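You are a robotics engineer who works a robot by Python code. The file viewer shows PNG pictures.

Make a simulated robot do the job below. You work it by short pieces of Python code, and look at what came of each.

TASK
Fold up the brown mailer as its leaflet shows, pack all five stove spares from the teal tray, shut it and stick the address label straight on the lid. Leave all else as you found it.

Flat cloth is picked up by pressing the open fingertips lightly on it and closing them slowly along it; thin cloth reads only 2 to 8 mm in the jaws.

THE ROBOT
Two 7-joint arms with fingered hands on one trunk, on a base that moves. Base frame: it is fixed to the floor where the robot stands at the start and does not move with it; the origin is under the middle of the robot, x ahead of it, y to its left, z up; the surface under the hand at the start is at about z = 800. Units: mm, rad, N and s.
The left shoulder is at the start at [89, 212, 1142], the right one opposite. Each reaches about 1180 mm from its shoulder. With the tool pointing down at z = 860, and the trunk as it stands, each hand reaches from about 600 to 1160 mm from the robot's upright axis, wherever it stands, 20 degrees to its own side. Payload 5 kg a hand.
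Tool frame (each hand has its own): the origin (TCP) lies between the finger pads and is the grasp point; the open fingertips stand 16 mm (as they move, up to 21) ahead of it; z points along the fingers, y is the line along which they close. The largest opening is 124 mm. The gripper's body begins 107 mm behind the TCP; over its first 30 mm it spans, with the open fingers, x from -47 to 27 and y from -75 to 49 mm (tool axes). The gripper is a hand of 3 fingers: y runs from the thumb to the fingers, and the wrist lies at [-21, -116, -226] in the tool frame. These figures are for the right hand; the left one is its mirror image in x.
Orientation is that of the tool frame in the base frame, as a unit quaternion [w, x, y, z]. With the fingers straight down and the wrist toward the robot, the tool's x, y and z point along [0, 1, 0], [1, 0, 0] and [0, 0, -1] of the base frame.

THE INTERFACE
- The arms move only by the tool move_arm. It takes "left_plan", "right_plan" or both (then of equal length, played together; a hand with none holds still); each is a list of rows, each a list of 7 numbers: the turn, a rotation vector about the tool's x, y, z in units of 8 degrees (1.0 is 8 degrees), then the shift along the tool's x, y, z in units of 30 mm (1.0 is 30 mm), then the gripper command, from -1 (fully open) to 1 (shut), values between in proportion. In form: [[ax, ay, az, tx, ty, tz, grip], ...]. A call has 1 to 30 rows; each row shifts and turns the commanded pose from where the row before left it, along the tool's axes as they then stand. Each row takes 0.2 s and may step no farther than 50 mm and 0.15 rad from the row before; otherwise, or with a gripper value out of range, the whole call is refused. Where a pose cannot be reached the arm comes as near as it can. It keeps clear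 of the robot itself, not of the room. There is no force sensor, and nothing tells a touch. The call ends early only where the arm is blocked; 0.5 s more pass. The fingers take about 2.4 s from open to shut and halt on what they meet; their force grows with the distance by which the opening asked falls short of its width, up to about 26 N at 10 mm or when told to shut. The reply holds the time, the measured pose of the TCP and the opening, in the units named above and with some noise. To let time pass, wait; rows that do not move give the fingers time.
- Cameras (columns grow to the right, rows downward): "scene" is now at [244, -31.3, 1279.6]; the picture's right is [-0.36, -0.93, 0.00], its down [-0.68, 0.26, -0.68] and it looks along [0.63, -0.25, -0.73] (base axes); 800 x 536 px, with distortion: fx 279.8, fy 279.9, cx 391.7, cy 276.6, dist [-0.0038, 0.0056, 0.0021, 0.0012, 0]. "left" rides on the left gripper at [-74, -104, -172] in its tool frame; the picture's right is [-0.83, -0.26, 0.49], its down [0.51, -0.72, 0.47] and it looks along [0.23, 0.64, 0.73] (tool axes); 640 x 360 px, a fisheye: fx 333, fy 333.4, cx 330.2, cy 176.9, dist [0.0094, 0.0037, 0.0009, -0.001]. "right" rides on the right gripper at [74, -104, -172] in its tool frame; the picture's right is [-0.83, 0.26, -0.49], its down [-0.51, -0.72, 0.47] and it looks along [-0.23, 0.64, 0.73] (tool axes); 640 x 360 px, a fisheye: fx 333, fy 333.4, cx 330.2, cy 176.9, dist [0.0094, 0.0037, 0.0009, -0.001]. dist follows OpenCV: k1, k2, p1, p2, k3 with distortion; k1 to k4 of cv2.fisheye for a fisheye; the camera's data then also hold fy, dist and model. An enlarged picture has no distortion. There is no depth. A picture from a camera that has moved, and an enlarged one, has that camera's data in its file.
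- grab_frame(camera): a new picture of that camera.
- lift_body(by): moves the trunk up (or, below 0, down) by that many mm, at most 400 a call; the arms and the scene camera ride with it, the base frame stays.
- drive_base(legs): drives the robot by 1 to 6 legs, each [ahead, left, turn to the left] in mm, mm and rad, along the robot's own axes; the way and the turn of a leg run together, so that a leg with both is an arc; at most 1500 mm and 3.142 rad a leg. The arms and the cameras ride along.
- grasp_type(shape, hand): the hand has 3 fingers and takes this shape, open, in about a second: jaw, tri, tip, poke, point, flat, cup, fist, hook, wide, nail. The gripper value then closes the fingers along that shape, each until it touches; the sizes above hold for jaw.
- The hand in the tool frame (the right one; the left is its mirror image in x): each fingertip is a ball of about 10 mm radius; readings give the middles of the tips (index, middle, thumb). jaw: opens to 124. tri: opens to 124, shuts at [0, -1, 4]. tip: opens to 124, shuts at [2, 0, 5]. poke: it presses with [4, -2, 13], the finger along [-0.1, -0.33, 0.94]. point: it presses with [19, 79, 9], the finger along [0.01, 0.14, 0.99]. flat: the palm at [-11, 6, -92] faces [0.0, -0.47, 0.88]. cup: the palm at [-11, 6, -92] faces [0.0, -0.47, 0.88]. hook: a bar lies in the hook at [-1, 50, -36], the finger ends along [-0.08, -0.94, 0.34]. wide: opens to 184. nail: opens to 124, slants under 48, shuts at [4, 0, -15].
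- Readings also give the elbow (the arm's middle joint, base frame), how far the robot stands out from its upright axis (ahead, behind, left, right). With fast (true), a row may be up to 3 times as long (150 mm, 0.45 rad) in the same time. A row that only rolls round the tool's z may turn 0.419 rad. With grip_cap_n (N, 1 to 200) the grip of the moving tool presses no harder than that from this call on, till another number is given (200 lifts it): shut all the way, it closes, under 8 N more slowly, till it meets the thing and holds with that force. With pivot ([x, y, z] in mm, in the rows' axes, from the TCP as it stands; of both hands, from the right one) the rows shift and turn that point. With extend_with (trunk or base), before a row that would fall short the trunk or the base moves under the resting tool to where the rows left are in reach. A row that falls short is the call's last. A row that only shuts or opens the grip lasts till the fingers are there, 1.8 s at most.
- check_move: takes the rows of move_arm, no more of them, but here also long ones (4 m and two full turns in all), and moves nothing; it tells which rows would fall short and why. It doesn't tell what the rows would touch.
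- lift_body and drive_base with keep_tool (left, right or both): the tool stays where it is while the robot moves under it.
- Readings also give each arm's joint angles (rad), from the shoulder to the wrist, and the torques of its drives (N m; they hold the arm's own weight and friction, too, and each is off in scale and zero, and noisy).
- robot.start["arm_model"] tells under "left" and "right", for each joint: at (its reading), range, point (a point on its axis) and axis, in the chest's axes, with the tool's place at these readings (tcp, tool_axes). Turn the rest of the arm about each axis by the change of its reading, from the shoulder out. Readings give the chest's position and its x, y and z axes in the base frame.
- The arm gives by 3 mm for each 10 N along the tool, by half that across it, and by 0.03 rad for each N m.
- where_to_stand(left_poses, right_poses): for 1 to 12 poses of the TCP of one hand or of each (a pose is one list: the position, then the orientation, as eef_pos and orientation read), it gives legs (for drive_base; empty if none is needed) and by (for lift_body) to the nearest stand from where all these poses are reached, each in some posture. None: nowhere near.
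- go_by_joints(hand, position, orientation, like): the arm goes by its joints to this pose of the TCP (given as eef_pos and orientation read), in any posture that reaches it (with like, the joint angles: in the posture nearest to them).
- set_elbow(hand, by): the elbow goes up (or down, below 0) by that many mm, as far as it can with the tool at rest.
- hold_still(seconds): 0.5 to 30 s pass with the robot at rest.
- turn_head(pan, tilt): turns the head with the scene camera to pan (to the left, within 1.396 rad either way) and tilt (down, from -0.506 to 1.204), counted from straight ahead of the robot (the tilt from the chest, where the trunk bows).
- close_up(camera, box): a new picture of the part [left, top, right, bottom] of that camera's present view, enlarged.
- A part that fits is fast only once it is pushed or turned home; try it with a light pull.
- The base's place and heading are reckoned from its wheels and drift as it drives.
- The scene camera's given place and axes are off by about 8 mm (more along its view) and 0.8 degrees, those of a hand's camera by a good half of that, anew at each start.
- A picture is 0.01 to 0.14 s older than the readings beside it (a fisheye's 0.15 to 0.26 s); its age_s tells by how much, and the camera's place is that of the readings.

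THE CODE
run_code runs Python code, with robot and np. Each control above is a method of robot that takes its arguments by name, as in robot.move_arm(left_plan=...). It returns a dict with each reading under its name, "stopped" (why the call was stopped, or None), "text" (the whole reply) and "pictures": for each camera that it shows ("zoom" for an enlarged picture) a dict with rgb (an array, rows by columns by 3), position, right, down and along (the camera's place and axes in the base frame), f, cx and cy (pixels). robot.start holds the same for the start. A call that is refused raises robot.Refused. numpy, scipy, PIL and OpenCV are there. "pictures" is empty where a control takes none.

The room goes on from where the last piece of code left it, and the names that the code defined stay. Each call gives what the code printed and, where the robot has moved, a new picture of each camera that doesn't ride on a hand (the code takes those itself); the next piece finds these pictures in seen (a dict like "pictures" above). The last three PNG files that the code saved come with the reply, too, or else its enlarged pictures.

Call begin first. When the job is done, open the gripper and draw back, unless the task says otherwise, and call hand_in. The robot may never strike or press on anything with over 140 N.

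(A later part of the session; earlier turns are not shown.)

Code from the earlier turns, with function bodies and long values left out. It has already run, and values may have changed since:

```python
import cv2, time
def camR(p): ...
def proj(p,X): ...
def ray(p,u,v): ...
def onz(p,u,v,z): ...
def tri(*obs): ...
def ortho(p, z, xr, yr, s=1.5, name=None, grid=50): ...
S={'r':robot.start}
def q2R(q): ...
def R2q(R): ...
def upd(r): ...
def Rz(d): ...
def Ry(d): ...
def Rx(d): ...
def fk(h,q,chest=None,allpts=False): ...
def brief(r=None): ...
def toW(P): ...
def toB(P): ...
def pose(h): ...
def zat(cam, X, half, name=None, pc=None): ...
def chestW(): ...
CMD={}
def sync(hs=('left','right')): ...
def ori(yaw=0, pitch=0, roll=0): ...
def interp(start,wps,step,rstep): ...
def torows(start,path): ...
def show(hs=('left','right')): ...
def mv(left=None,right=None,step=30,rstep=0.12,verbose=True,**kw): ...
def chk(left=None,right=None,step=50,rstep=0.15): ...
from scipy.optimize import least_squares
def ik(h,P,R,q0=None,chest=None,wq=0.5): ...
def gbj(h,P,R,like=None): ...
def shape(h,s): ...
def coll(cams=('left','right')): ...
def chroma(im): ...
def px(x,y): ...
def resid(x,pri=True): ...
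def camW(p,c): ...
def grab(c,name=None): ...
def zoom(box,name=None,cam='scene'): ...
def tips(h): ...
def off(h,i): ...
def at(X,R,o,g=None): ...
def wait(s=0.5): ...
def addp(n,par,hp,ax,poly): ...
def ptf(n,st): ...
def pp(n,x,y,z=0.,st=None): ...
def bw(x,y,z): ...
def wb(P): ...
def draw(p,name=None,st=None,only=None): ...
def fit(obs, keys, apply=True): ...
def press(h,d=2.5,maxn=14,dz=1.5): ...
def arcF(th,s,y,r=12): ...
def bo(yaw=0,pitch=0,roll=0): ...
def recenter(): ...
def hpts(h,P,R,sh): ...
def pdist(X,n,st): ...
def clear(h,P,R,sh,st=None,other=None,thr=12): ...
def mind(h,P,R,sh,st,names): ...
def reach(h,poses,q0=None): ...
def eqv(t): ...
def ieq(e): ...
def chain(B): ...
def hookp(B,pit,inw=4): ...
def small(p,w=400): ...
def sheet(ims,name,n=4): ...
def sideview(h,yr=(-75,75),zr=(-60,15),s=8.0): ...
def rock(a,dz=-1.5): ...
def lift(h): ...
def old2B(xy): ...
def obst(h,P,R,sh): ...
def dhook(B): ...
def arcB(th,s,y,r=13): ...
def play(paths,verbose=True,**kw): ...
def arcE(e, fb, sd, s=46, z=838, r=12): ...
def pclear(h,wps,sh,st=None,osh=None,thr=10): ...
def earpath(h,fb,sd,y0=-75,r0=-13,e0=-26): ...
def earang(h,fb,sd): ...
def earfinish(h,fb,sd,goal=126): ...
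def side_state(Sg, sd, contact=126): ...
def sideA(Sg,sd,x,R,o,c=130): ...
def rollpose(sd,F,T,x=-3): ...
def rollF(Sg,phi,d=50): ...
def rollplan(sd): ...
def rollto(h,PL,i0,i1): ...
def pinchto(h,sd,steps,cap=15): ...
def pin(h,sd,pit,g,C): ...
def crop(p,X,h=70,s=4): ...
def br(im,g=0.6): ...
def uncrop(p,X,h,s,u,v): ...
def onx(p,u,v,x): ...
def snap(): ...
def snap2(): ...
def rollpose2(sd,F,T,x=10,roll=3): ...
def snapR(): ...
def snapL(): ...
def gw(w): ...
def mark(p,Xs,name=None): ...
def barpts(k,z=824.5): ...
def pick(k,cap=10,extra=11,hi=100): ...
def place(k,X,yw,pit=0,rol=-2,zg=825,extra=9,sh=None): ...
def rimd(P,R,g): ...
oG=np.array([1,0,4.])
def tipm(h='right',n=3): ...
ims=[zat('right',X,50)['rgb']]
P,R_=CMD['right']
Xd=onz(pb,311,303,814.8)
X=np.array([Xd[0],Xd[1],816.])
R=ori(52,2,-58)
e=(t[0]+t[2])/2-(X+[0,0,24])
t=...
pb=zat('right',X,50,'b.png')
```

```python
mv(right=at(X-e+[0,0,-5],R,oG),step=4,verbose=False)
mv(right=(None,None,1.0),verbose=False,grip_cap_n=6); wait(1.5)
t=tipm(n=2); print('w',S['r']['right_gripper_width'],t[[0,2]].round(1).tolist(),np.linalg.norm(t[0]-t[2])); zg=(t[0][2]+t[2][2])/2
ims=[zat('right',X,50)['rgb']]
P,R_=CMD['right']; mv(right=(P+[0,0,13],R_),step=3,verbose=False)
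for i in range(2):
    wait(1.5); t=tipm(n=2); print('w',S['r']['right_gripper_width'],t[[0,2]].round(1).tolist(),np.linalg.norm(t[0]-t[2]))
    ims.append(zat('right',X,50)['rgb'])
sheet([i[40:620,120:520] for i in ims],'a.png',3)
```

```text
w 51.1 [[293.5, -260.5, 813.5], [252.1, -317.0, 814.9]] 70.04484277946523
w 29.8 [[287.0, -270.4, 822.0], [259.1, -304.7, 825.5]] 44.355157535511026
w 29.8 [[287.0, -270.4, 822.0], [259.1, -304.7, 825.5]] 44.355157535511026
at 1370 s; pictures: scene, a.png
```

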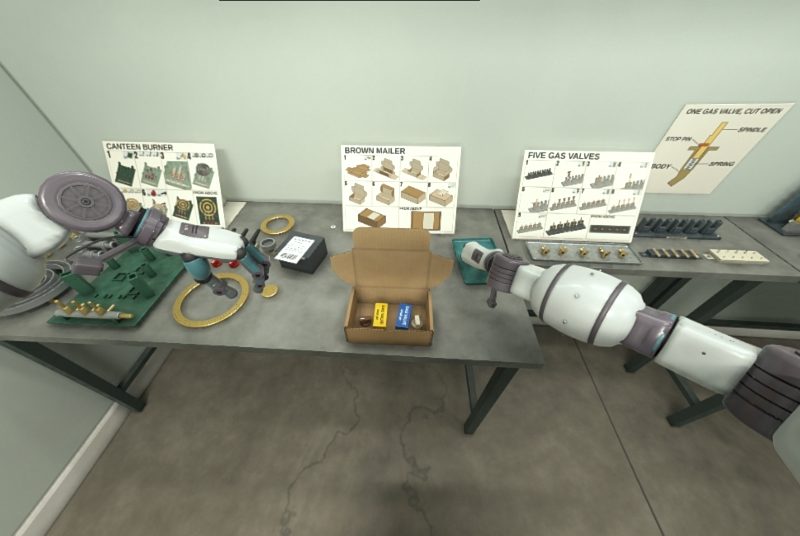

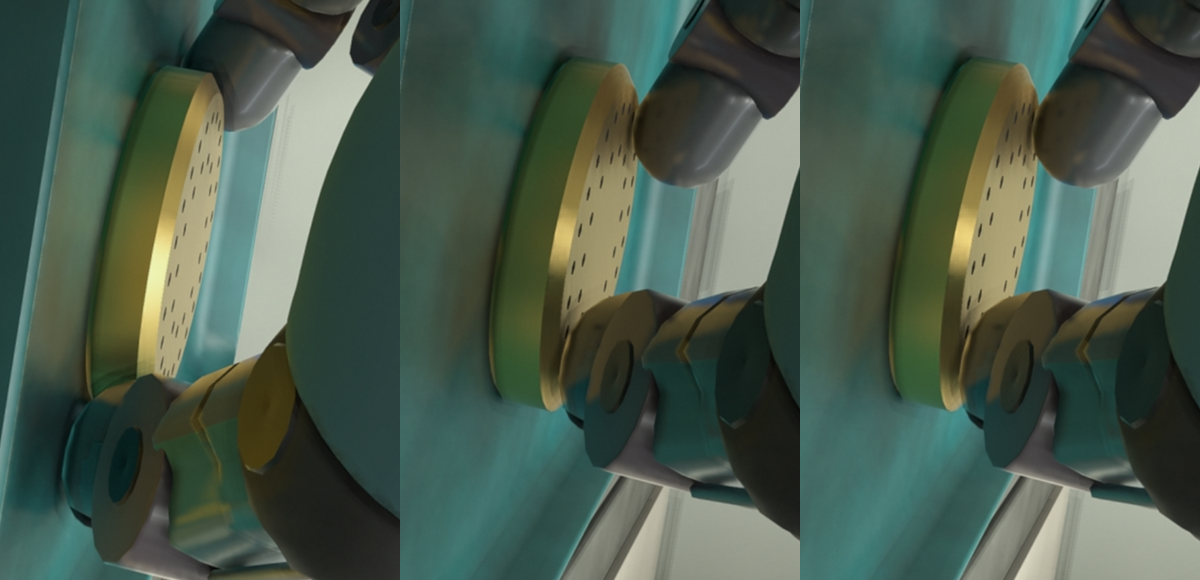

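```python
P,R_=CMD['right']; mv(right=(P+[0,0,10],R_),step=5,verbose=False,grip_cap_n=200)
mv(right=(P+[0,0,45],R_,gw(80)),step=10,verbose=False)
R=ori(25)
mv(right=at(X+[0,-12,75],R,oG,-0.6),step=12,rstep=0.1,verbose=False)
shape('right','jaw'); shape('right','nail'); mv(right=(None,None,gw(57)),verbose=False); wait(1.0)
pb=zat('right',X,55,'b.png'); pc=zat('scene',X,55,'a.png')
print([off('right',i) for i in (0,2)])
```

```text
right jaw [[9.6, 70.1, 3.7], [-16.0, 62.9, 4.7], [-0.1, -72.5, 2.1]] 114.2 None
right nail [[0.5, 71.2, 3.1], [-13.7, -3.8, -55.2], [-0.1, -72.5, 2.1]] 119.1 None
[array([ 2. , 38. , -7.2]), array([  1.9, -40.3,  -9.3])]
at 1379 s; pictures: scene, b.png, a.png
```

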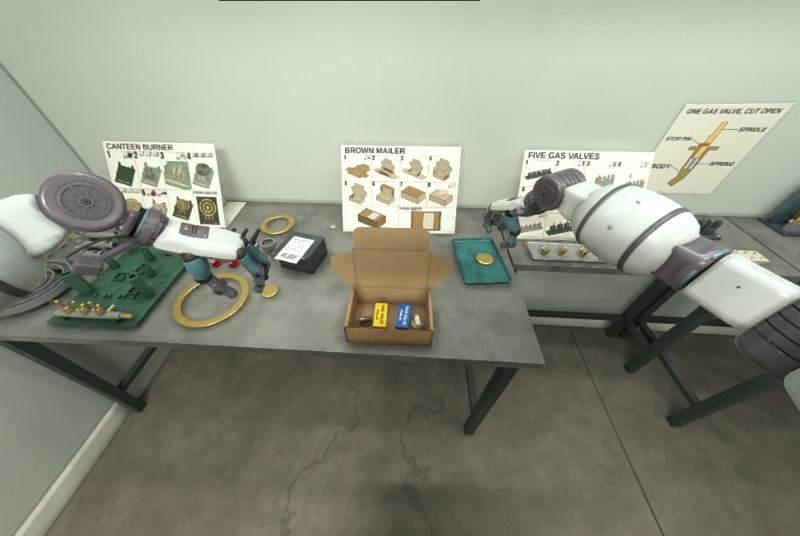

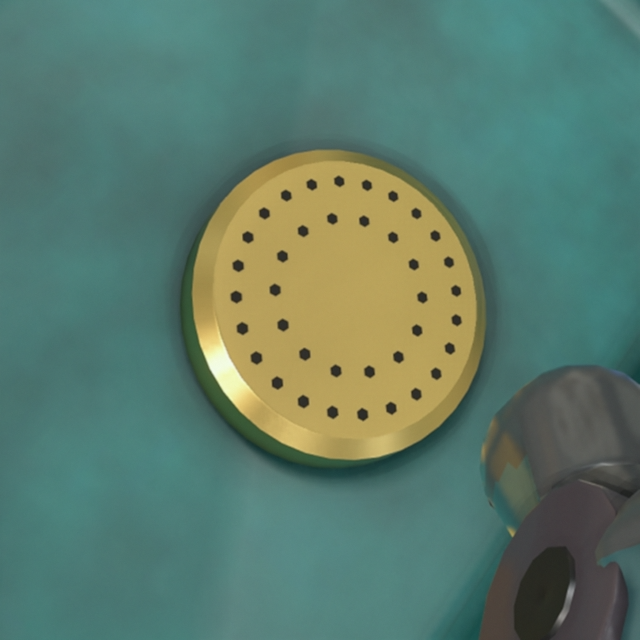

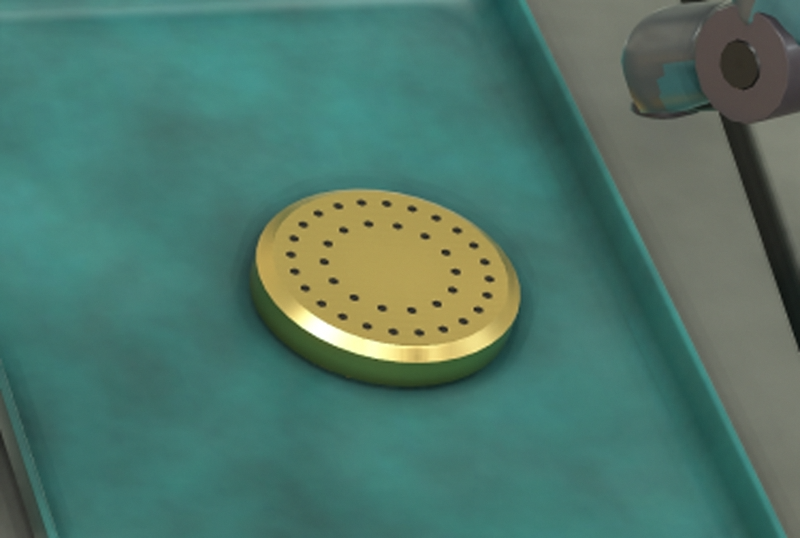

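```python
Ct,r=tri((pb,347,297),(pc,390,267)); print(Ct,r)
print('dia',np.linalg.norm(onz(pb,325,149,812)-onz(pb,352,459,812)),np.linalg.norm(onz(pb,192,297,812)-onz(pb,486,310,812)))
X=np.array([Ct[0],Ct[1],816.]); oN=np.array([2,-1,-8.]); R=ori(15,0,0)
mv(right=at(X+[0,0,22],R,oN),step=10,verbose=False); wait(.6)
t=tipm(); print(t[[0,2]].round(1)); e=(t[0]+t[2])/2-(X+[0,0,22]); print(e)
for dz in (6,2,-1,-4):
    mv(right=at(X-e+[0,0,dz],R,oN),step=4,verbose=False); t=tipm(n=2); print(dz,t[[0,2]].round(1).tolist(),S['r']['right_gripper_width'])
pb=zat('right',X,50,'b.png'); pc=zat('scene',X,55,'a.png')
```

```text
[ 276.61 -290.41  812.23] [0.1 0.1]
dia 56.48082490720354 56.73479496989829
[[ 313.7 -282.8  840.2]
 [ 238.1 -303.   842.1]]
[-0.69 -2.48  3.15]
6 [[313.1, -279.4, 819.8], [237.4, -299.6, 821.7]] 57.2
2 [[312.9, -278.6, 816.2], [238.5, -299.6, 817.3]] 57.0
-1 [[313.8, -279.5, 816.1], [240.6, -299.8, 817.3]] 56.7
-4 [[313.6, -279.9, 815.6], [239.7, -300.0, 817.3]] 57.1
at 1391 s; pictures: scene, b.png, a.png
```

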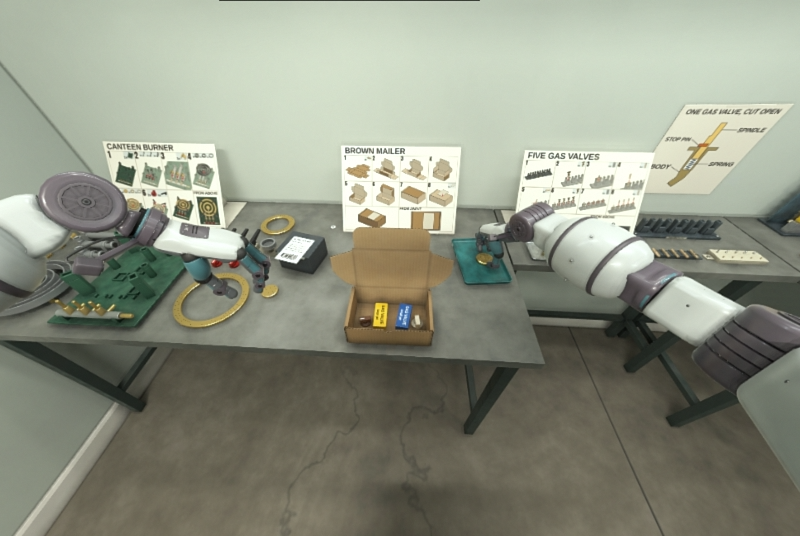

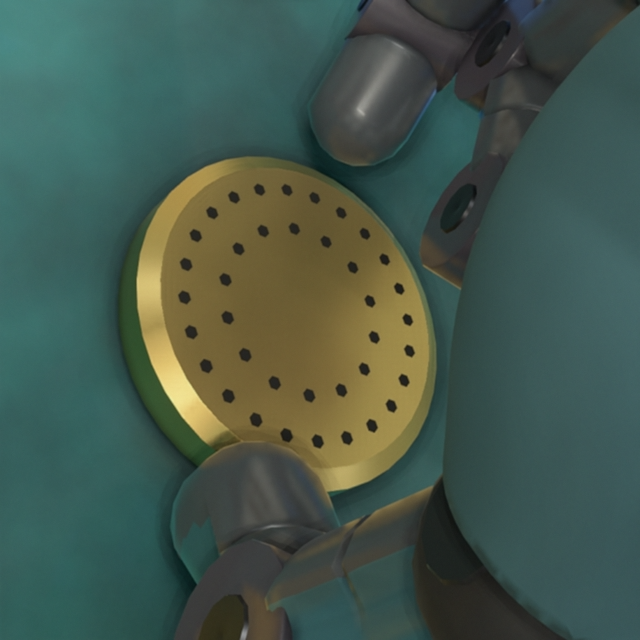

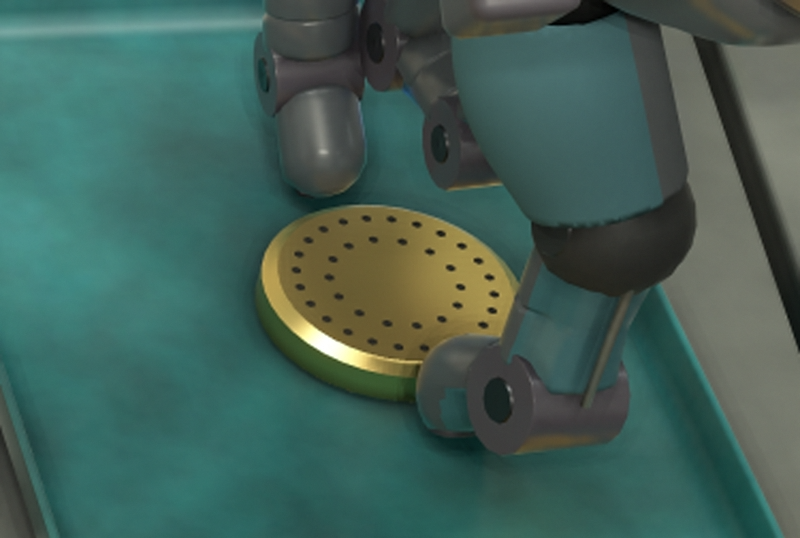

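```python
P,R_=CMD['right']
mv(right=(P+[0,0,-5],R_,1.0),step=2.5,verbose=False,grip_cap_n=5); wait(1.5)
t=tipm(n=2); print('w',S['r']['right_gripper_width'],t[[0,2]].round(1).tolist(),np.linalg.norm(t[0]-t[2]),[off('right',i) for i in(0,2)],pose('right')[0]-CMD['right'][0]-e)
ims=[zat('right',X,50)['rgb'][100:640]]; p=zat('scene',X,55); ims.append(p['rgb'][:,80:720])
P,R_=CMD['right']; mv(right=(P+[0,0,16],R_),step=8,verbose=False)
wait(1.5); t=tipm(n=2); print('w',S['r']['right_gripper_width'],t[[0,2]].round(1).tolist(),np.linalg.norm(t[0]-t[2]))
ims.append(zat('right',X,50)['rgb'][100:640]); p=zat('scene',X,55); ims.append(p['rgb'][:,80:720])
sheet(ims,'a.png',2)
```

```text
w 46.1 [[304.8, -278.7, 818.6], [240.4, -298.3, 815.4]] 67.39747769761127 [array([  4.3,  29.9, -15.5]), array([  2. , -37.4, -12.7])] [-0.98  1.55  3.9 ]
w 0.2 [[283.3, -282.4, 828.2], [268.3, -289.6, 830.0]] 16.787197502859183
at 1398 s; pictures: scene, a.png
```

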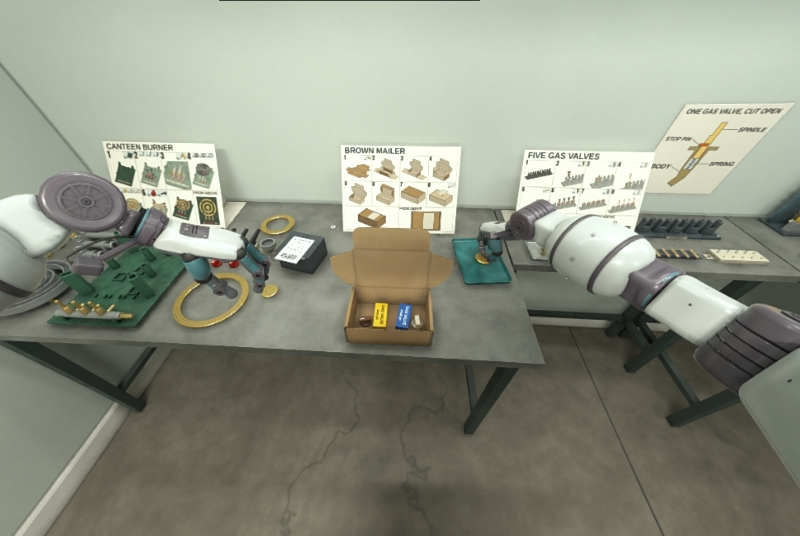

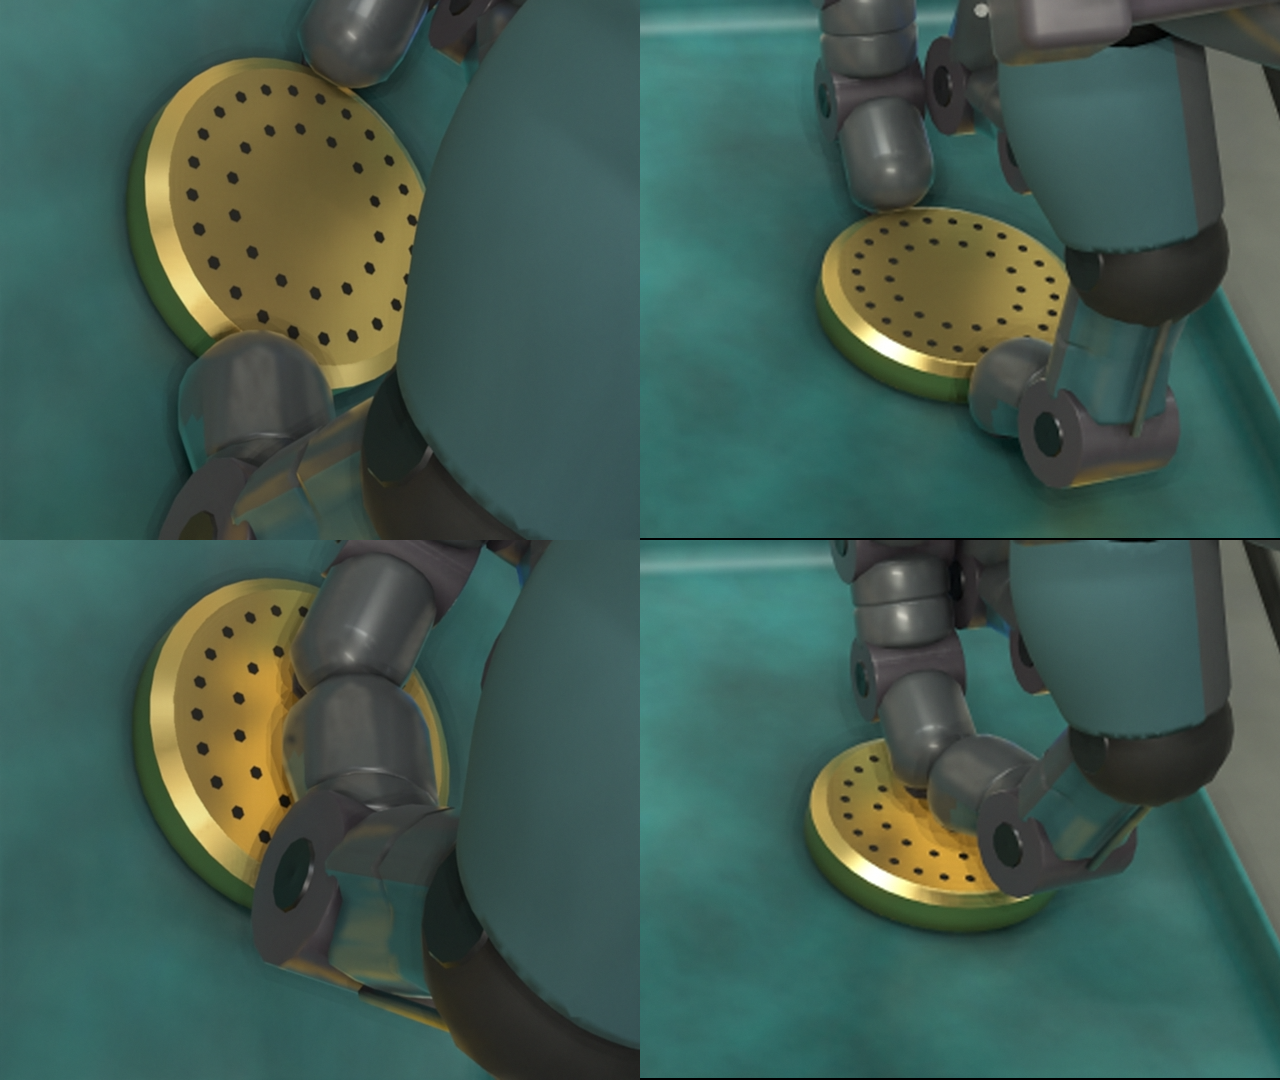

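```python
P,R_=CMD['right']; mv(right=(P+[0,0,8],R_,gw(59)),step=4,verbose=False,grip_cap_n=200); wait(.5)
mv(right=at(X+[0,-12,70],ori(25),oN),step=12,verbose=False); wait(.8)
pb=zat('right',X,55); pc=zat('scene',X,55)
def holes(p):
    g=cv2.cvtColor(p['rgb'],cv2.COLOR_RGB2GRAY); hsv=cv2.cvtColor(p['rgb'],cv2.COLOR_RGB2HSV)
    m=((hsv[...,0]>15)&(hsv[...,0]<35)&(hsv[...,1]>70)&(hsv[...,2]>110)).astype(np.uint8)
    n,l,s,c=cv2.connectedComponentsWithStats(m); k=1+s[1:,4].argmax(); mm=(l==k).astype(np.uint8)
    cs,hh=cv2.findContours(mm,cv2.RETR_CCOMP,cv2.CHAIN_APPROX_NONE)
    H=np.array([cc[:,0].mean(0) for cc,h in zip(cs,hh[0]) if h[3]>=0 and 8<len(cc)<70])
    Wp=np.array([onz(p,u,v,813)[:2] for u,v in H]); c0=np.median(Wp,0)
    f=lambda v: np.min(np.abs(np.linalg.norm(Wp-v[:2],axis=1)[:,None]-v[2:][None]),1)
    s=least_squares(f,np.r_[Wp.mean(0),13.5,20.5],loss='cauchy',f_scale=0.4)
    return proj(p,np.r_[s.x[:2],813]),len(H),s.x
hb=holes(pb); hc=holes(pc); print(hb,hc)
Ct,r=tri((pb,)+tuple(hb[0]),(pc,)+tuple(hc[0])); print(Ct,r)
sheet([mark(pb,[Ct]),mark(pc,[Ct])],'a.png',2)
```

```text
(array([323.06, 286.67]), 38, array([ 279.06, -286.7 ,   14.22,   21.33])) (array([381.84, 273.49]), 38, array([ 279.05, -287.68,   14.03,   21.06]))
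[ 278.29 -286.97  813.93] [0.4 0.4]
at 1402 s; pictures: scene, a.png
```

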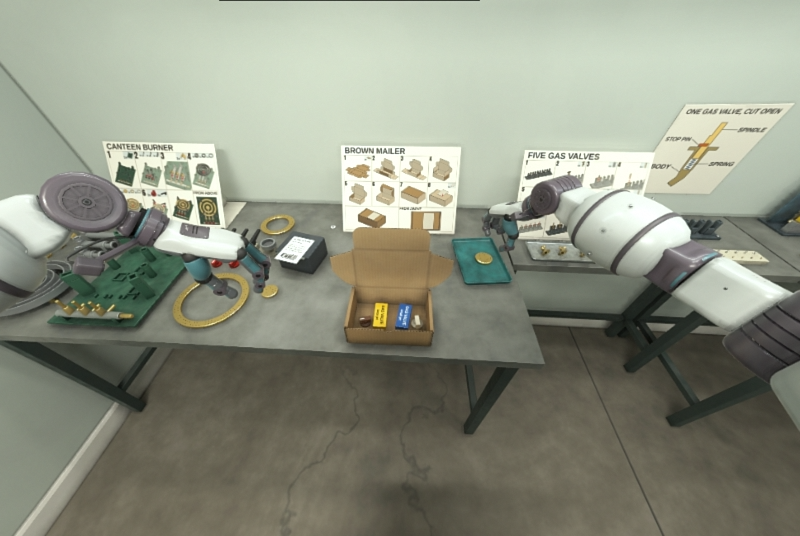

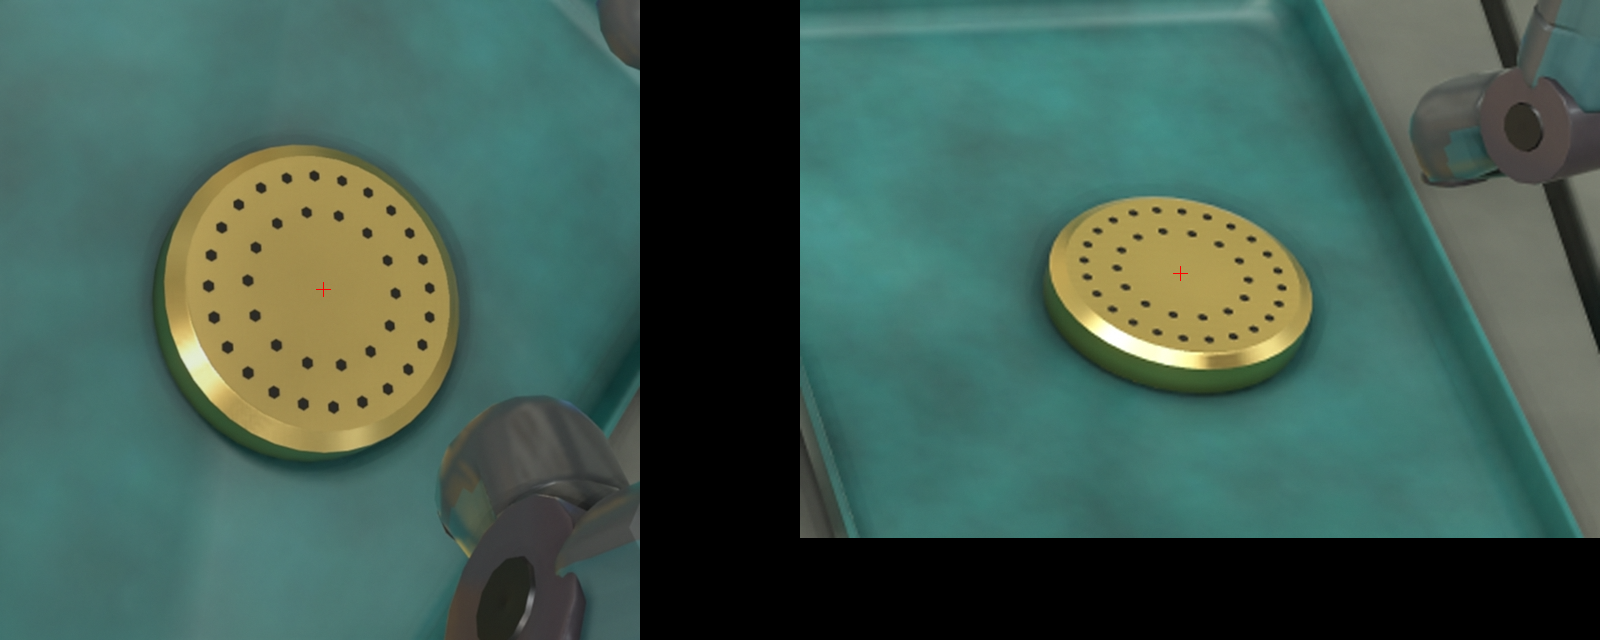

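```python
X=np.array([Ct[0],Ct[1],816.]); R=ori(15,-1.5,0)
mv(right=at(X+[0,0,22],R,oN,gw(56)),step=10,verbose=False); wait(.6)
t=tipm(); print(t[[0,2]].round(1)); e=(t[0]+t[2])/2-(X+[0,0,22]); print(e)
for dz in (4,0,-5):
    mv(right=at(X-e+[0,0,dz],R,oN),step=4,verbose=False); t=tipm(n=2); print(dz,t[[0,2]].round(1).tolist(),S['r']['right_gripper_width'])
    if dz==4: e[:2]+=((t[0]+t[2])/2-X)[:2]
P,R_=CMD['right']
mv(right=(P+[0,0,-6],R_,gw(44)),step=2,verbose=False,grip_cap_n=15); wait(.5)
mv(right=(None,None,1.0),verbose=False); wait(.5)
t=tipm(n=2); print('w',S['r']['right_gripper_width'],t[[0,2]].round(1).tolist(),np.linalg.norm(t[0]-t[2]),[off('right',i) for i in(0,2)],pose('right')[0]-CMD['right'][0]-e)
ims=[zat('right',X,50)['rgb'][100:640]]; p=zat('scene',X,55); ims.append(p['rgb'][:,80:720])
P,R_=CMD['right']; mv(right=(P+[0,0,16],R_),step=8,verbose=False)
wait(.5); t=tipm(n=1); print('w',S['r']['right_gripper_width'],t[[0,2]].round(1).tolist(),np.linalg.norm(t[0]-t[2]))
ims.append(zat('right',X,50)['rgb'][100:640]); p=zat('scene',X,55); ims.append(p['rgb'][:,80:720])
sheet(ims,'a.png',2)
```

```text
[[ 315.2 -277.8  838. ]
 [ 240.3 -299.   843.2]]
[-0.53 -1.42  2.61]
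4 [[315.6, -275.7, 817.4], [240.7, -296.9, 822.6]] 55.4
0 [[313.6, -277.7, 815.9], [240.5, -297.7, 819.9]] 55.4
-5 [[315.9, -278.5, 815.4], [241.0, -298.8, 818.3]] 55.4
w 50.2 [[312.4, -276.8, 813.7], [245.7, -294.9, 816.5]] 69.11981198035696 [array([  3.3,  33.3, -12.6]), array([  2.6, -35.8, -14.1])] [1.19 0.33 4.72]
w 2.9 [[286.9, -282.1, 825.5], [262.9, -292.2, 828.7]] 26.28212320190283
at 1418 s; pictures: scene, a.png
```

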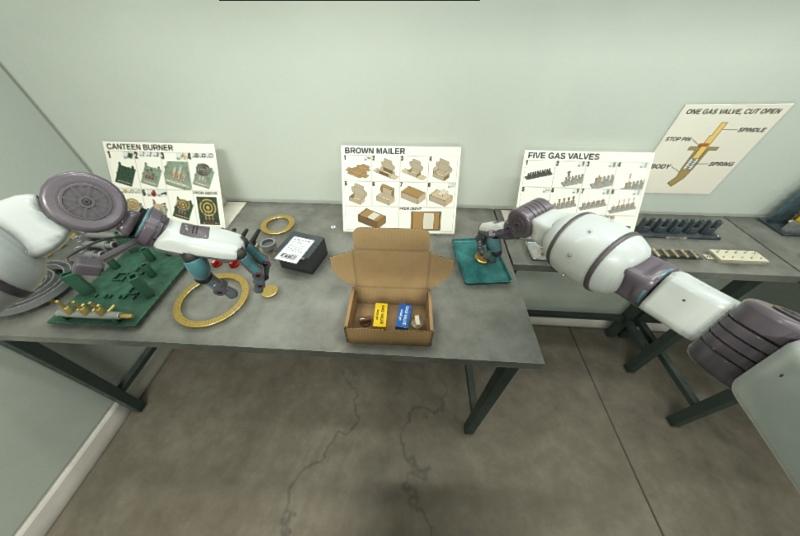

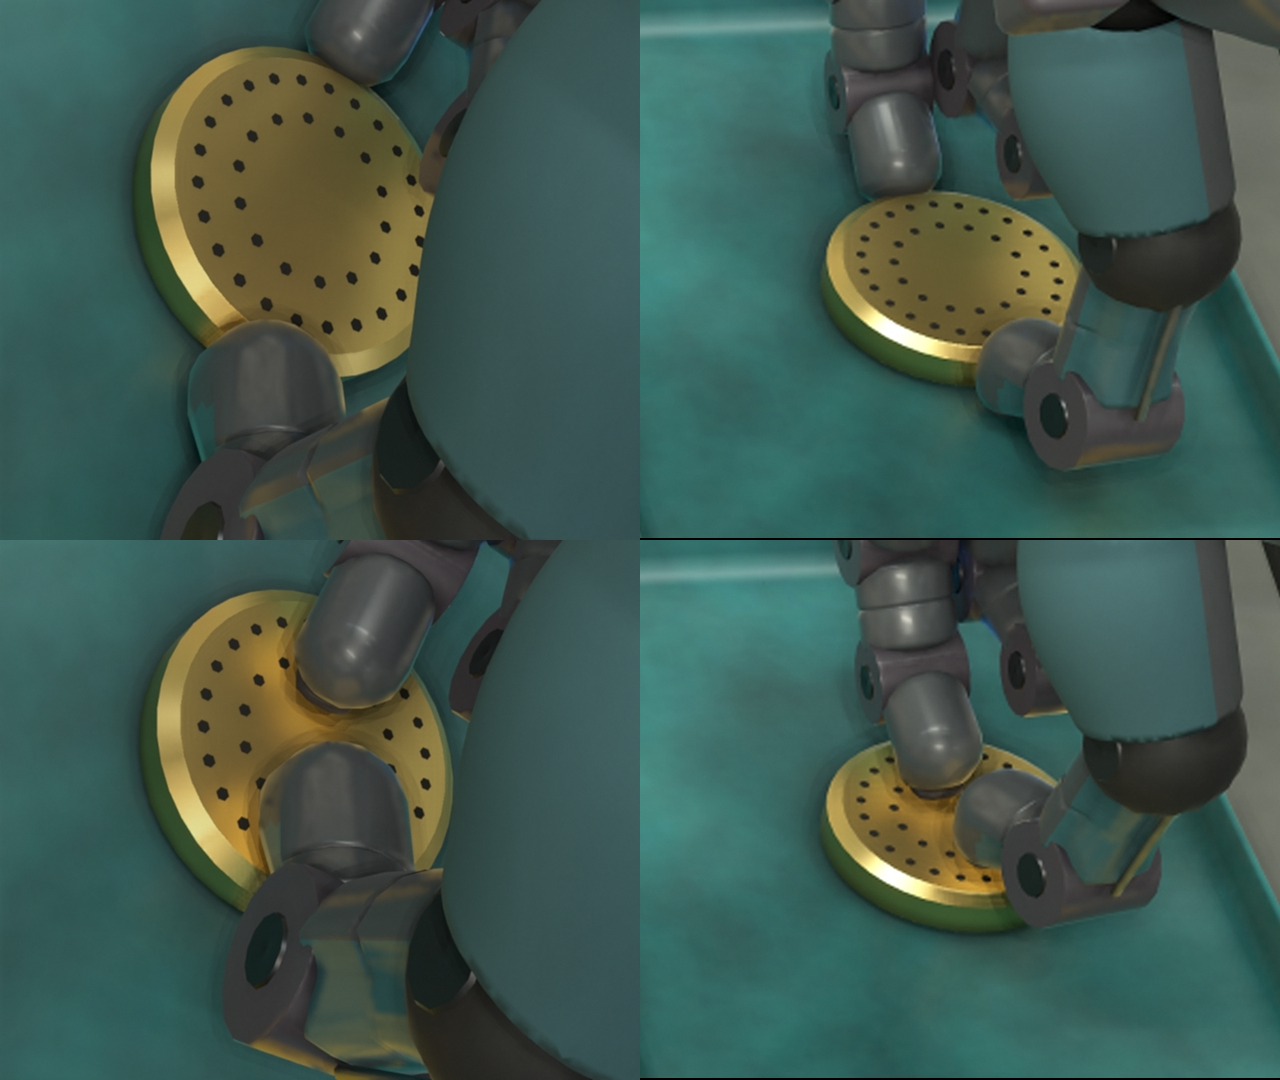

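```python
P,R_=CMD['right']; mv(right=(P+[0,0,8],R_,gw(70)),step=4,verbose=False,grip_cap_n=200); wait(.5)
def find_disc(z=813.5):
    pb=zat('right',X,55); pc=zat('scene',X,55); hb=holes(pb); hc=holes(pc)
    Ct,r=tri((pb,)+tuple(hb[0]),(pc,)+tuple(hc[0])); print(Ct,r,hb[1:],hc[1:]); return Ct
mv(right=at(X+[0,-12,75],ori(25),oN,-0.6),step=12,verbose=False)
shape('right','jaw'); shape('right','tip'); mv(right=(None,None,gw(64)),verbose=False); wait(.6)
Ct=find_disc(); X=np.array([Ct[0],Ct[1],814.])
R=ori(52,2,-60)
mv(right=at(X+[-5,3,45],R,oG),step=10,rstep=0.1,verbose=False)
mv(right=at(X+[0,0,22],R,oG),step=8,rstep=0.08,verbose=False); wait(.6)
t=tipm(); print(t[[0,2]].round(1)); e=(t[0]+t[2])/2-(X+[0,0,22]); print(e)
for dz in (5,1,-1):
    mv(right=at(X-e+[0,0,dz],R,oG),step=4,verbose=False); t=tipm(n=2); print(dz,t[[0,2]].round(1).tolist(),((t[0]+t[2])/2-X).round(1))
    if dz==5: e[:2]+=((t[0]+t[2])/2-X)[:2]
pb=zat('right',X,50,'b.png')
```

```text
right jaw [[8.9, 71.0, 4.6], [-14.4, 62.8, 4.9], [0.0, -72.0, 0.9]] 110.7 None
right tip [[1.0, 66.6, 4.0], [-13.4, -4.7, -50.6], [0.0, -72.0, 0.9]] 111.8 None
[ 282.34 -286.71  812.77] [0.2 0.2] (38, array([ 282.36, -286.51,   14.26,   21.37])) (38, array([ 281.86, -286.73,   14.03,   21.07]))
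[[ 305.8 -255.7  839.9]
 [ 255.4 -322.   838.8]]
[-1.75 -2.17  3.31]
5 [[308.4, -254.0, 819.0], [257.8, -320.1, 817.9]] [ 0.8 -0.3  4.4]
1 [[308.0, -255.6, 815.0], [258.0, -322.3, 813.5]] [ 0.7 -2.2  0.3]
-1 [[305.8, -253.6, 813.8], [254.7, -321.2, 814.4]] [-2.1 -0.7  0.1]
at 1438 s; pictures: scene, b.png
```

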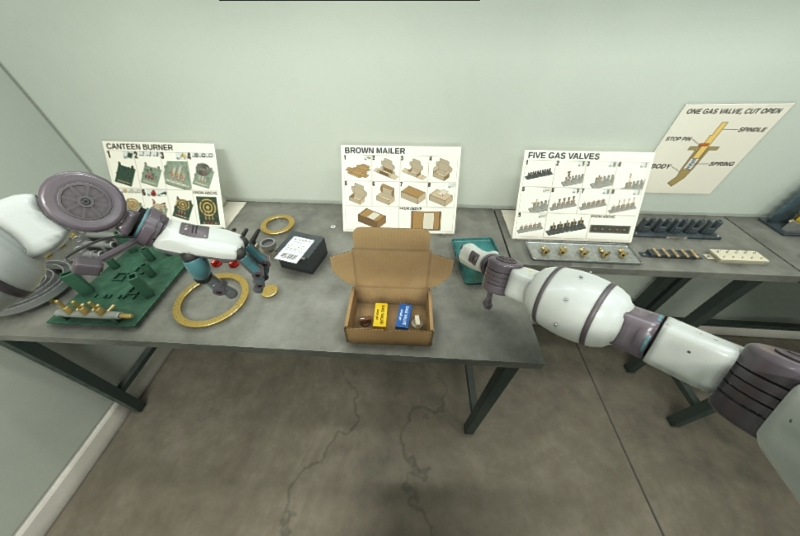

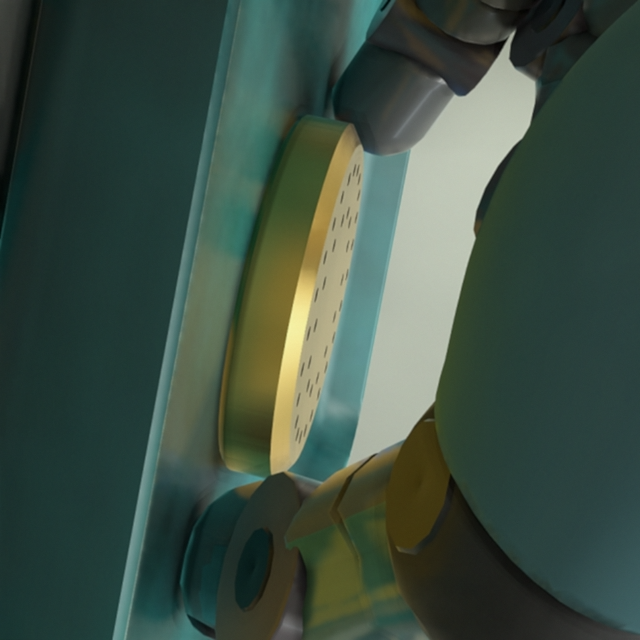

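```python
def rep(tag):
    t=tips('right'); print(tag,'w',S['r']['right_gripper_width'],t[[0,2]].round(1).tolist(),round(np.linalg.norm(t[0]-t[2]),1))
    ims.append(zat('right',X,50)['rgb'][60:620,150:470])
ims=[]
mv(right=(None,None,gw(56)),verbose=False,grip_cap_n=18); wait(.5)
P,R_=CMD['right']; mv(right=(P+[0,0,-4],R_),step=2,verbose=False); rep('pressed')
mv(right=(None,None,1.0),verbose=False); rep('shut')
for i in range(4):
    P,R_=CMD['right']; mv(right=(P+[0,0,3.5],R_),step=3.5,verbose=False); rep('lift%d'%i)
    if S['r']['right_gripper_width']<38: break
sheet(ims,'a.png',3)
```

```text
pressed w 53.8 [[305.3, -257.2, 813.5], [259.9, -316.6, 814.3]] 74.7
shut w 49.2 [[304.1, -259.1, 813.7], [262.7, -313.5, 814.7]] 68.4
lift0 w 49.2 [[303.9, -259.2, 813.8], [262.5, -313.5, 815.1]] 68.4
lift1 w 37.4 [[294.5, -267.7, 818.0], [271.3, -298.6, 824.4]] 39.1
at 1443 s; pictures: scene, a.png
```

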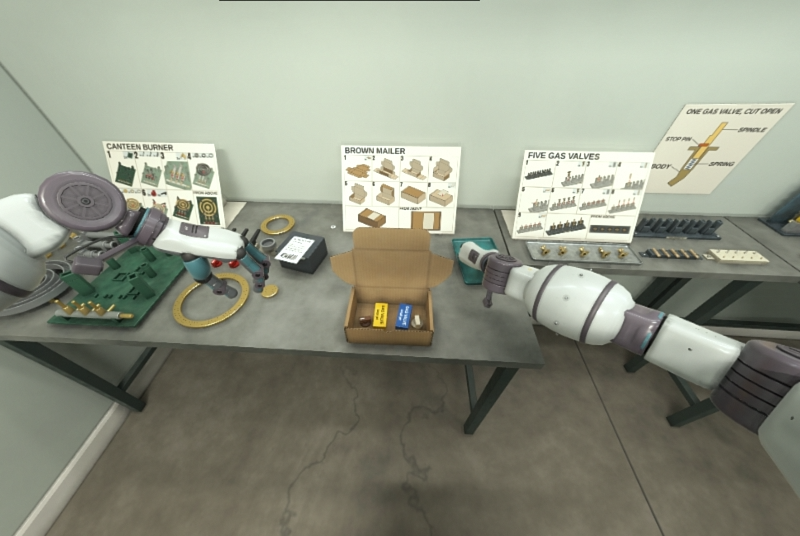

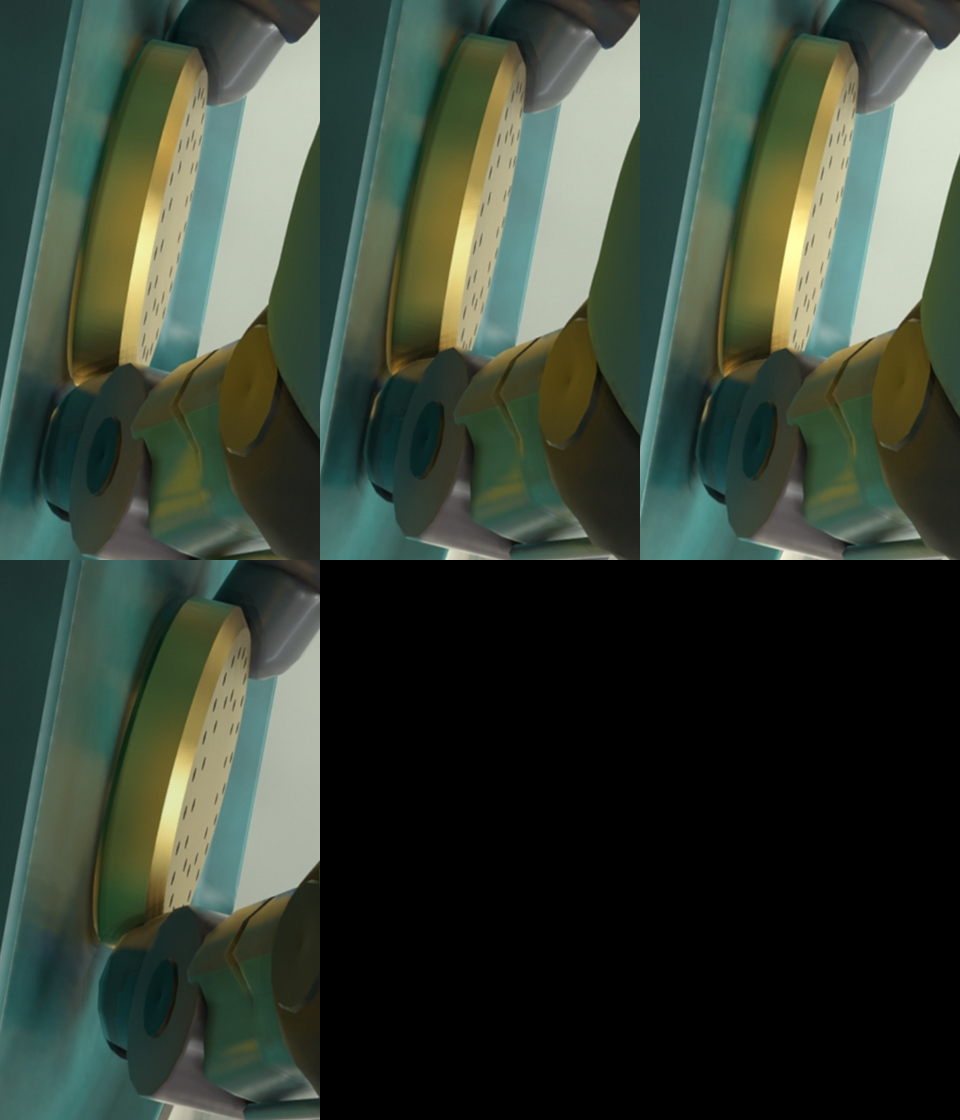

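```python
P,R_=CMD['right']; mv(right=(P+[0,0,10],R_,gw(66)),step=5,verbose=False,grip_cap_n=200); wait(.5)
mv(right=(P+[0,0,50],R_),step=10,verbose=False)
mv(right=at(np.array([270,-320,905.]),ori(25),oG),step=12,rstep=0.1,verbose=False); wait(.8)
Ct=find_disc()
pb=zat('right',np.array([275,-255,812.]),130,'b.png'); pc=zat('scene',np.array([275,-265,812.]),125,'a.png')
i1=ortho(pb,817,(150,400),(-370,-170),3,grid=25); i2=ortho(pc,817,(150,400),(-370,-170),3,grid=25); sheet([i1,i2],'c.png',2)
```

```text
[ 273.28 -293.12  813.46] [0. 0.] (38, array([ 273.52, -293.05,   14.25,   21.37])) (38, array([ 273.77, -293.35,   14.05,   21.07]))
at 1449 s; pictures: scene, b.png, a.png, c.png
```

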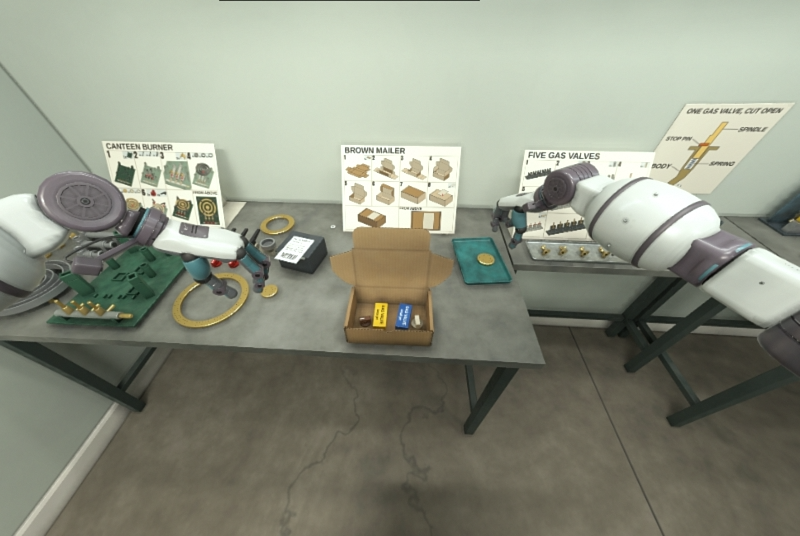

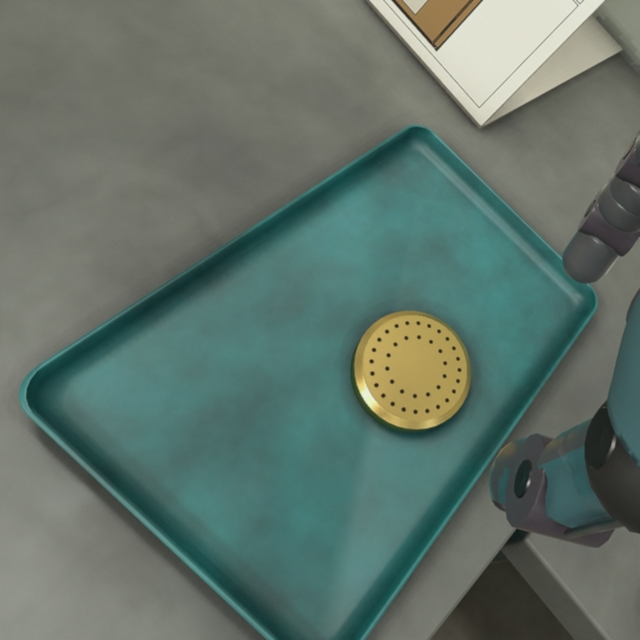

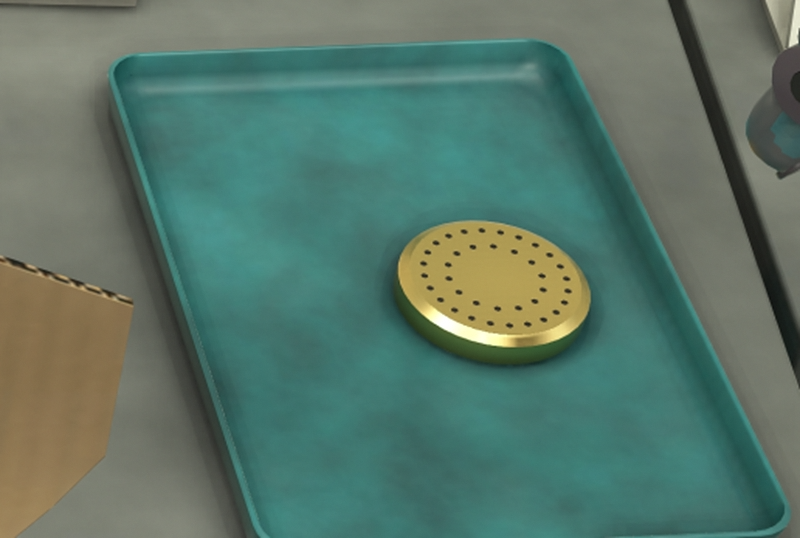

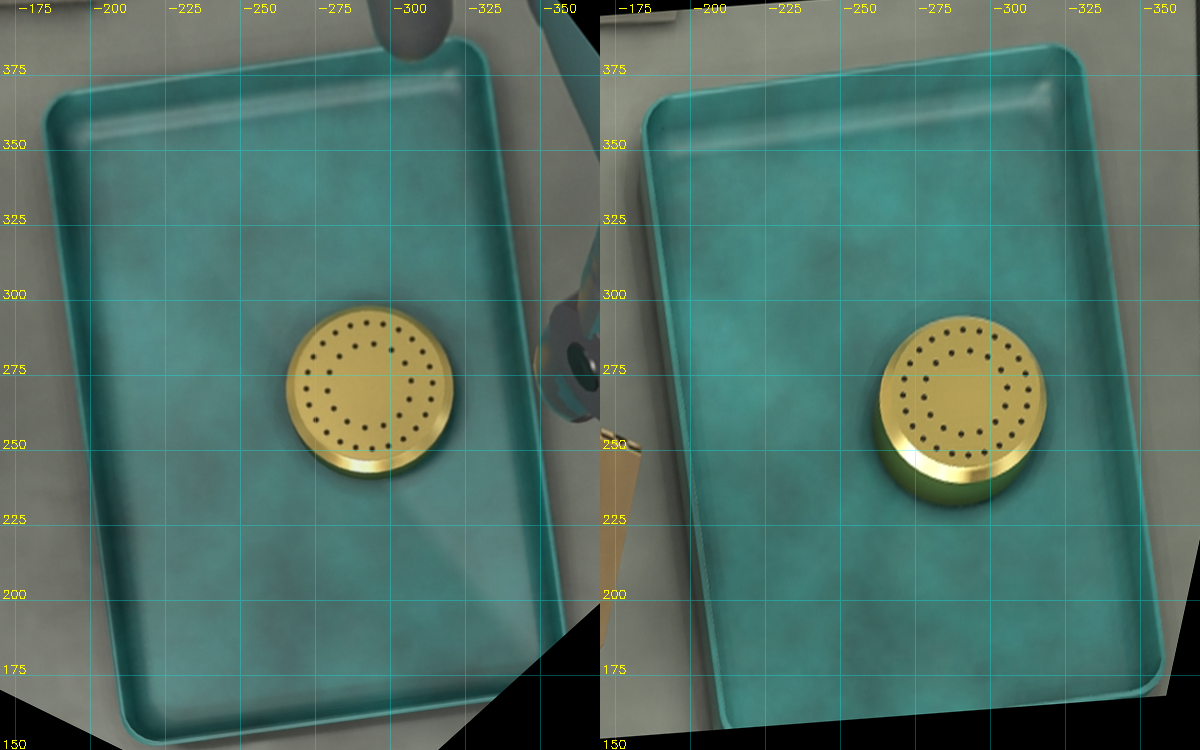

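```python
rim=np.array([[153,-212],[170,-358],[388,-331],[368,-185]],float)
X=np.array([Ct[0],Ct[1],817.3]); R=ori(62,2,-45); u=np.array([np.cos(np.radians(62)),np.sin(np.radians(62)),0])
mv(right=at(X+[0,0,40],R,oG,gw(62)),step=12,rstep=0.1,verbose=False)
mv(right=at(X+[0,0,16],R,oG),step=8,verbose=False); wait(.6)
t=tipm(n=2); e=(t[0]+t[2])/2-(X+[0,0,16]); print(e)
mv(right=at(X-e,R,oG),step=4,verbose=False); t=tipm(n=1); print(t[[0,2]].round(1).tolist())
mv(right=at(X-e+u*29,R,oG),step=3,verbose=False); t=tipm(n=1); print(t[[0,2]].round(1).tolist())
mv(right=at(X-e+u*26+[0,0,35],R,oG),step=8,verbose=False)
mv(right=at(np.array([275,-300,905.]),ori(25),oG),step=12,rstep=0.1,verbose=False); wait(.8)
X=X+u*25; Ct=find_disc()
pc=zat('scene',np.array([275,-265,812.]),125,'a.png')
from scipy.spatial.transform import Rotation as Rot
def tiltpose(Th,yaw,rol,beta,w=50,pit=1):
    R0_=ori(yaw,pit,rol); u=np.array([np.cos(np.radians(yaw)),np.sin(np.radians(yaw)),0]); ax=np.cross(u,[0,0,1.])
    R=Rot.from_rotvec(ax*np.radians(beta)).as_matrix()@R0_
    return at(Th,R,[0.5,-(w+21)/2,3.5])
u=np.array([np.cos(np.radians(97.5)),np.sin(np.radians(97.5)),0]); Th=np.array([Ct[0],Ct[1],815.])-u*35
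for rol in (-50,-54):
  for b,s in ((0,0),(24,0),(24,58)):
    a=tiltpose(Th+u*s,97.5,rol,b); print(rol,b,s,(a[0]+a[1]@[0.5,35,4.5]).round(1),rimd(a[0],a[1],gw(50)),clear('right',a[0],a[1],gw(50),thr=40)); reach('right',[a],[1.2,.85,-1.25,1.55,0.1,-.4,-.2])
```

```text
[-0.46 -3.11  1.24]
[[291.3, -256.6, 819.4], [253.6, -329.6, 819.1]]
[[304.1, -230.5, 818.6], [265.8, -303.7, 818.2]]
[ 283.96 -271.29  813.74] [0.1 0.1] (42, array([ 284.4 , -271.2 ,   14.23,   21.36])) (38, array([ 284.74, -271.64,   14.05,   21.06]))
-50 0 0 [ 279.2 -236.1  815.1] ((np.float64(21.0), 't1'), [('i2', np.float64(-7.0)), ('i1', np.float64(-4.0)), ('t2', np.float64(-0.5)), ('i0', np.float64(9.4)), ('t1', np.float64(10.6))]) table/i2:-1
[ 281. -271.  818.] e 0.0 [ 1.    0.64 -0.53  1.24  1.57 -0.83 -2.05] elb [-292. -507.  990.] wr [ 141. -410.  978.]
-50 24 0 [ 280.  -242.2  843.8] ((np.float64(12.8), 't1'), [('t2', np.float64(0.1)), ('cam', np.float64(3.1)), ('t1', np.float64(7.5)), ('i2', np.float64(21.1)), ('stalk', np.float64(21.8))]) table/t2:6
[ 282. -275.  832.] e 0.0 [ 1.43  0.84 -1.49  1.06  0.04  0.7   0.34] elb [-239. -564. 1124.] wr [ 148. -469.  930.]
-50 24 58 [ 272.4 -184.7  843.8] ((np.float64(12.9), 'i2'), [('t2', np.float64(0.1)), ('cam', np.float64(3.1)), ('t1', np.float64(7.5)), ('i2', np.float64(21.1)), ('stalk', np.float64(21.8))]) table/t2:6
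[ 274. -218.  832.] e 0.0 [ 1.43  0.82 -1.51  1.15  0.06  0.59  0.31] elb [-232. -555. 1121.] wr [ 141. -411.  930.]
-54 0 0 [ 279.1 -236.1  815.1] ((np.float64(20.5), 't1'), [('i2', np.float64(-7.3)), ('i1', np.float64(-5.2)), ('t2', np.float64(-0.5)), ('i0', np.float64(6.5)), ('t1', np.float64(9.3))]) table/i2:-2
[ 281. -271.  818.] e 0.0 [ 1.65  0.87 -1.82  1.26 -0.05  0.33  0.23] elb [-221. -572. 1185.] wr [ 130. -412.  966.]
-54 24 0 [ 279.9 -242.2  843.8] ((np.float64(12.0), 't1'), [('cam', np.float64(-8.9)), ('t2', np.float64(0.1)), ('t1', np.float64(6.3)), ('stalk', np.float64(9.9)), ('i2', np.float64(20.7))]) table/cam:-3
[ 281. -275.  832.] e 0.0 [ 1.38  0.85 -1.43  1.09  0.07  0.67  0.24] elb [-249. -567. 1111.] wr [ 137. -466.  919.]
-54 24 58 [ 272.4 -184.7  843.8] ((np.float64(12.7), 'i2'), [('cam', np.float64(-8.9)), ('t2', np.float64(0.1)), ('t1', np.float64(6.3)), ('stalk', np.float64(9.9)), ('i2', np.float64(20.7))]) table/cam:-3
[ 274. -218.  832.] e 0.0 [ 1.37  0.82 -1.43  1.18  0.1   0.56  0.21] elb [-243. -558. 1106.] wr [ 129. -408.  919.]
at 1465 s; pictures: scene, a.png
```

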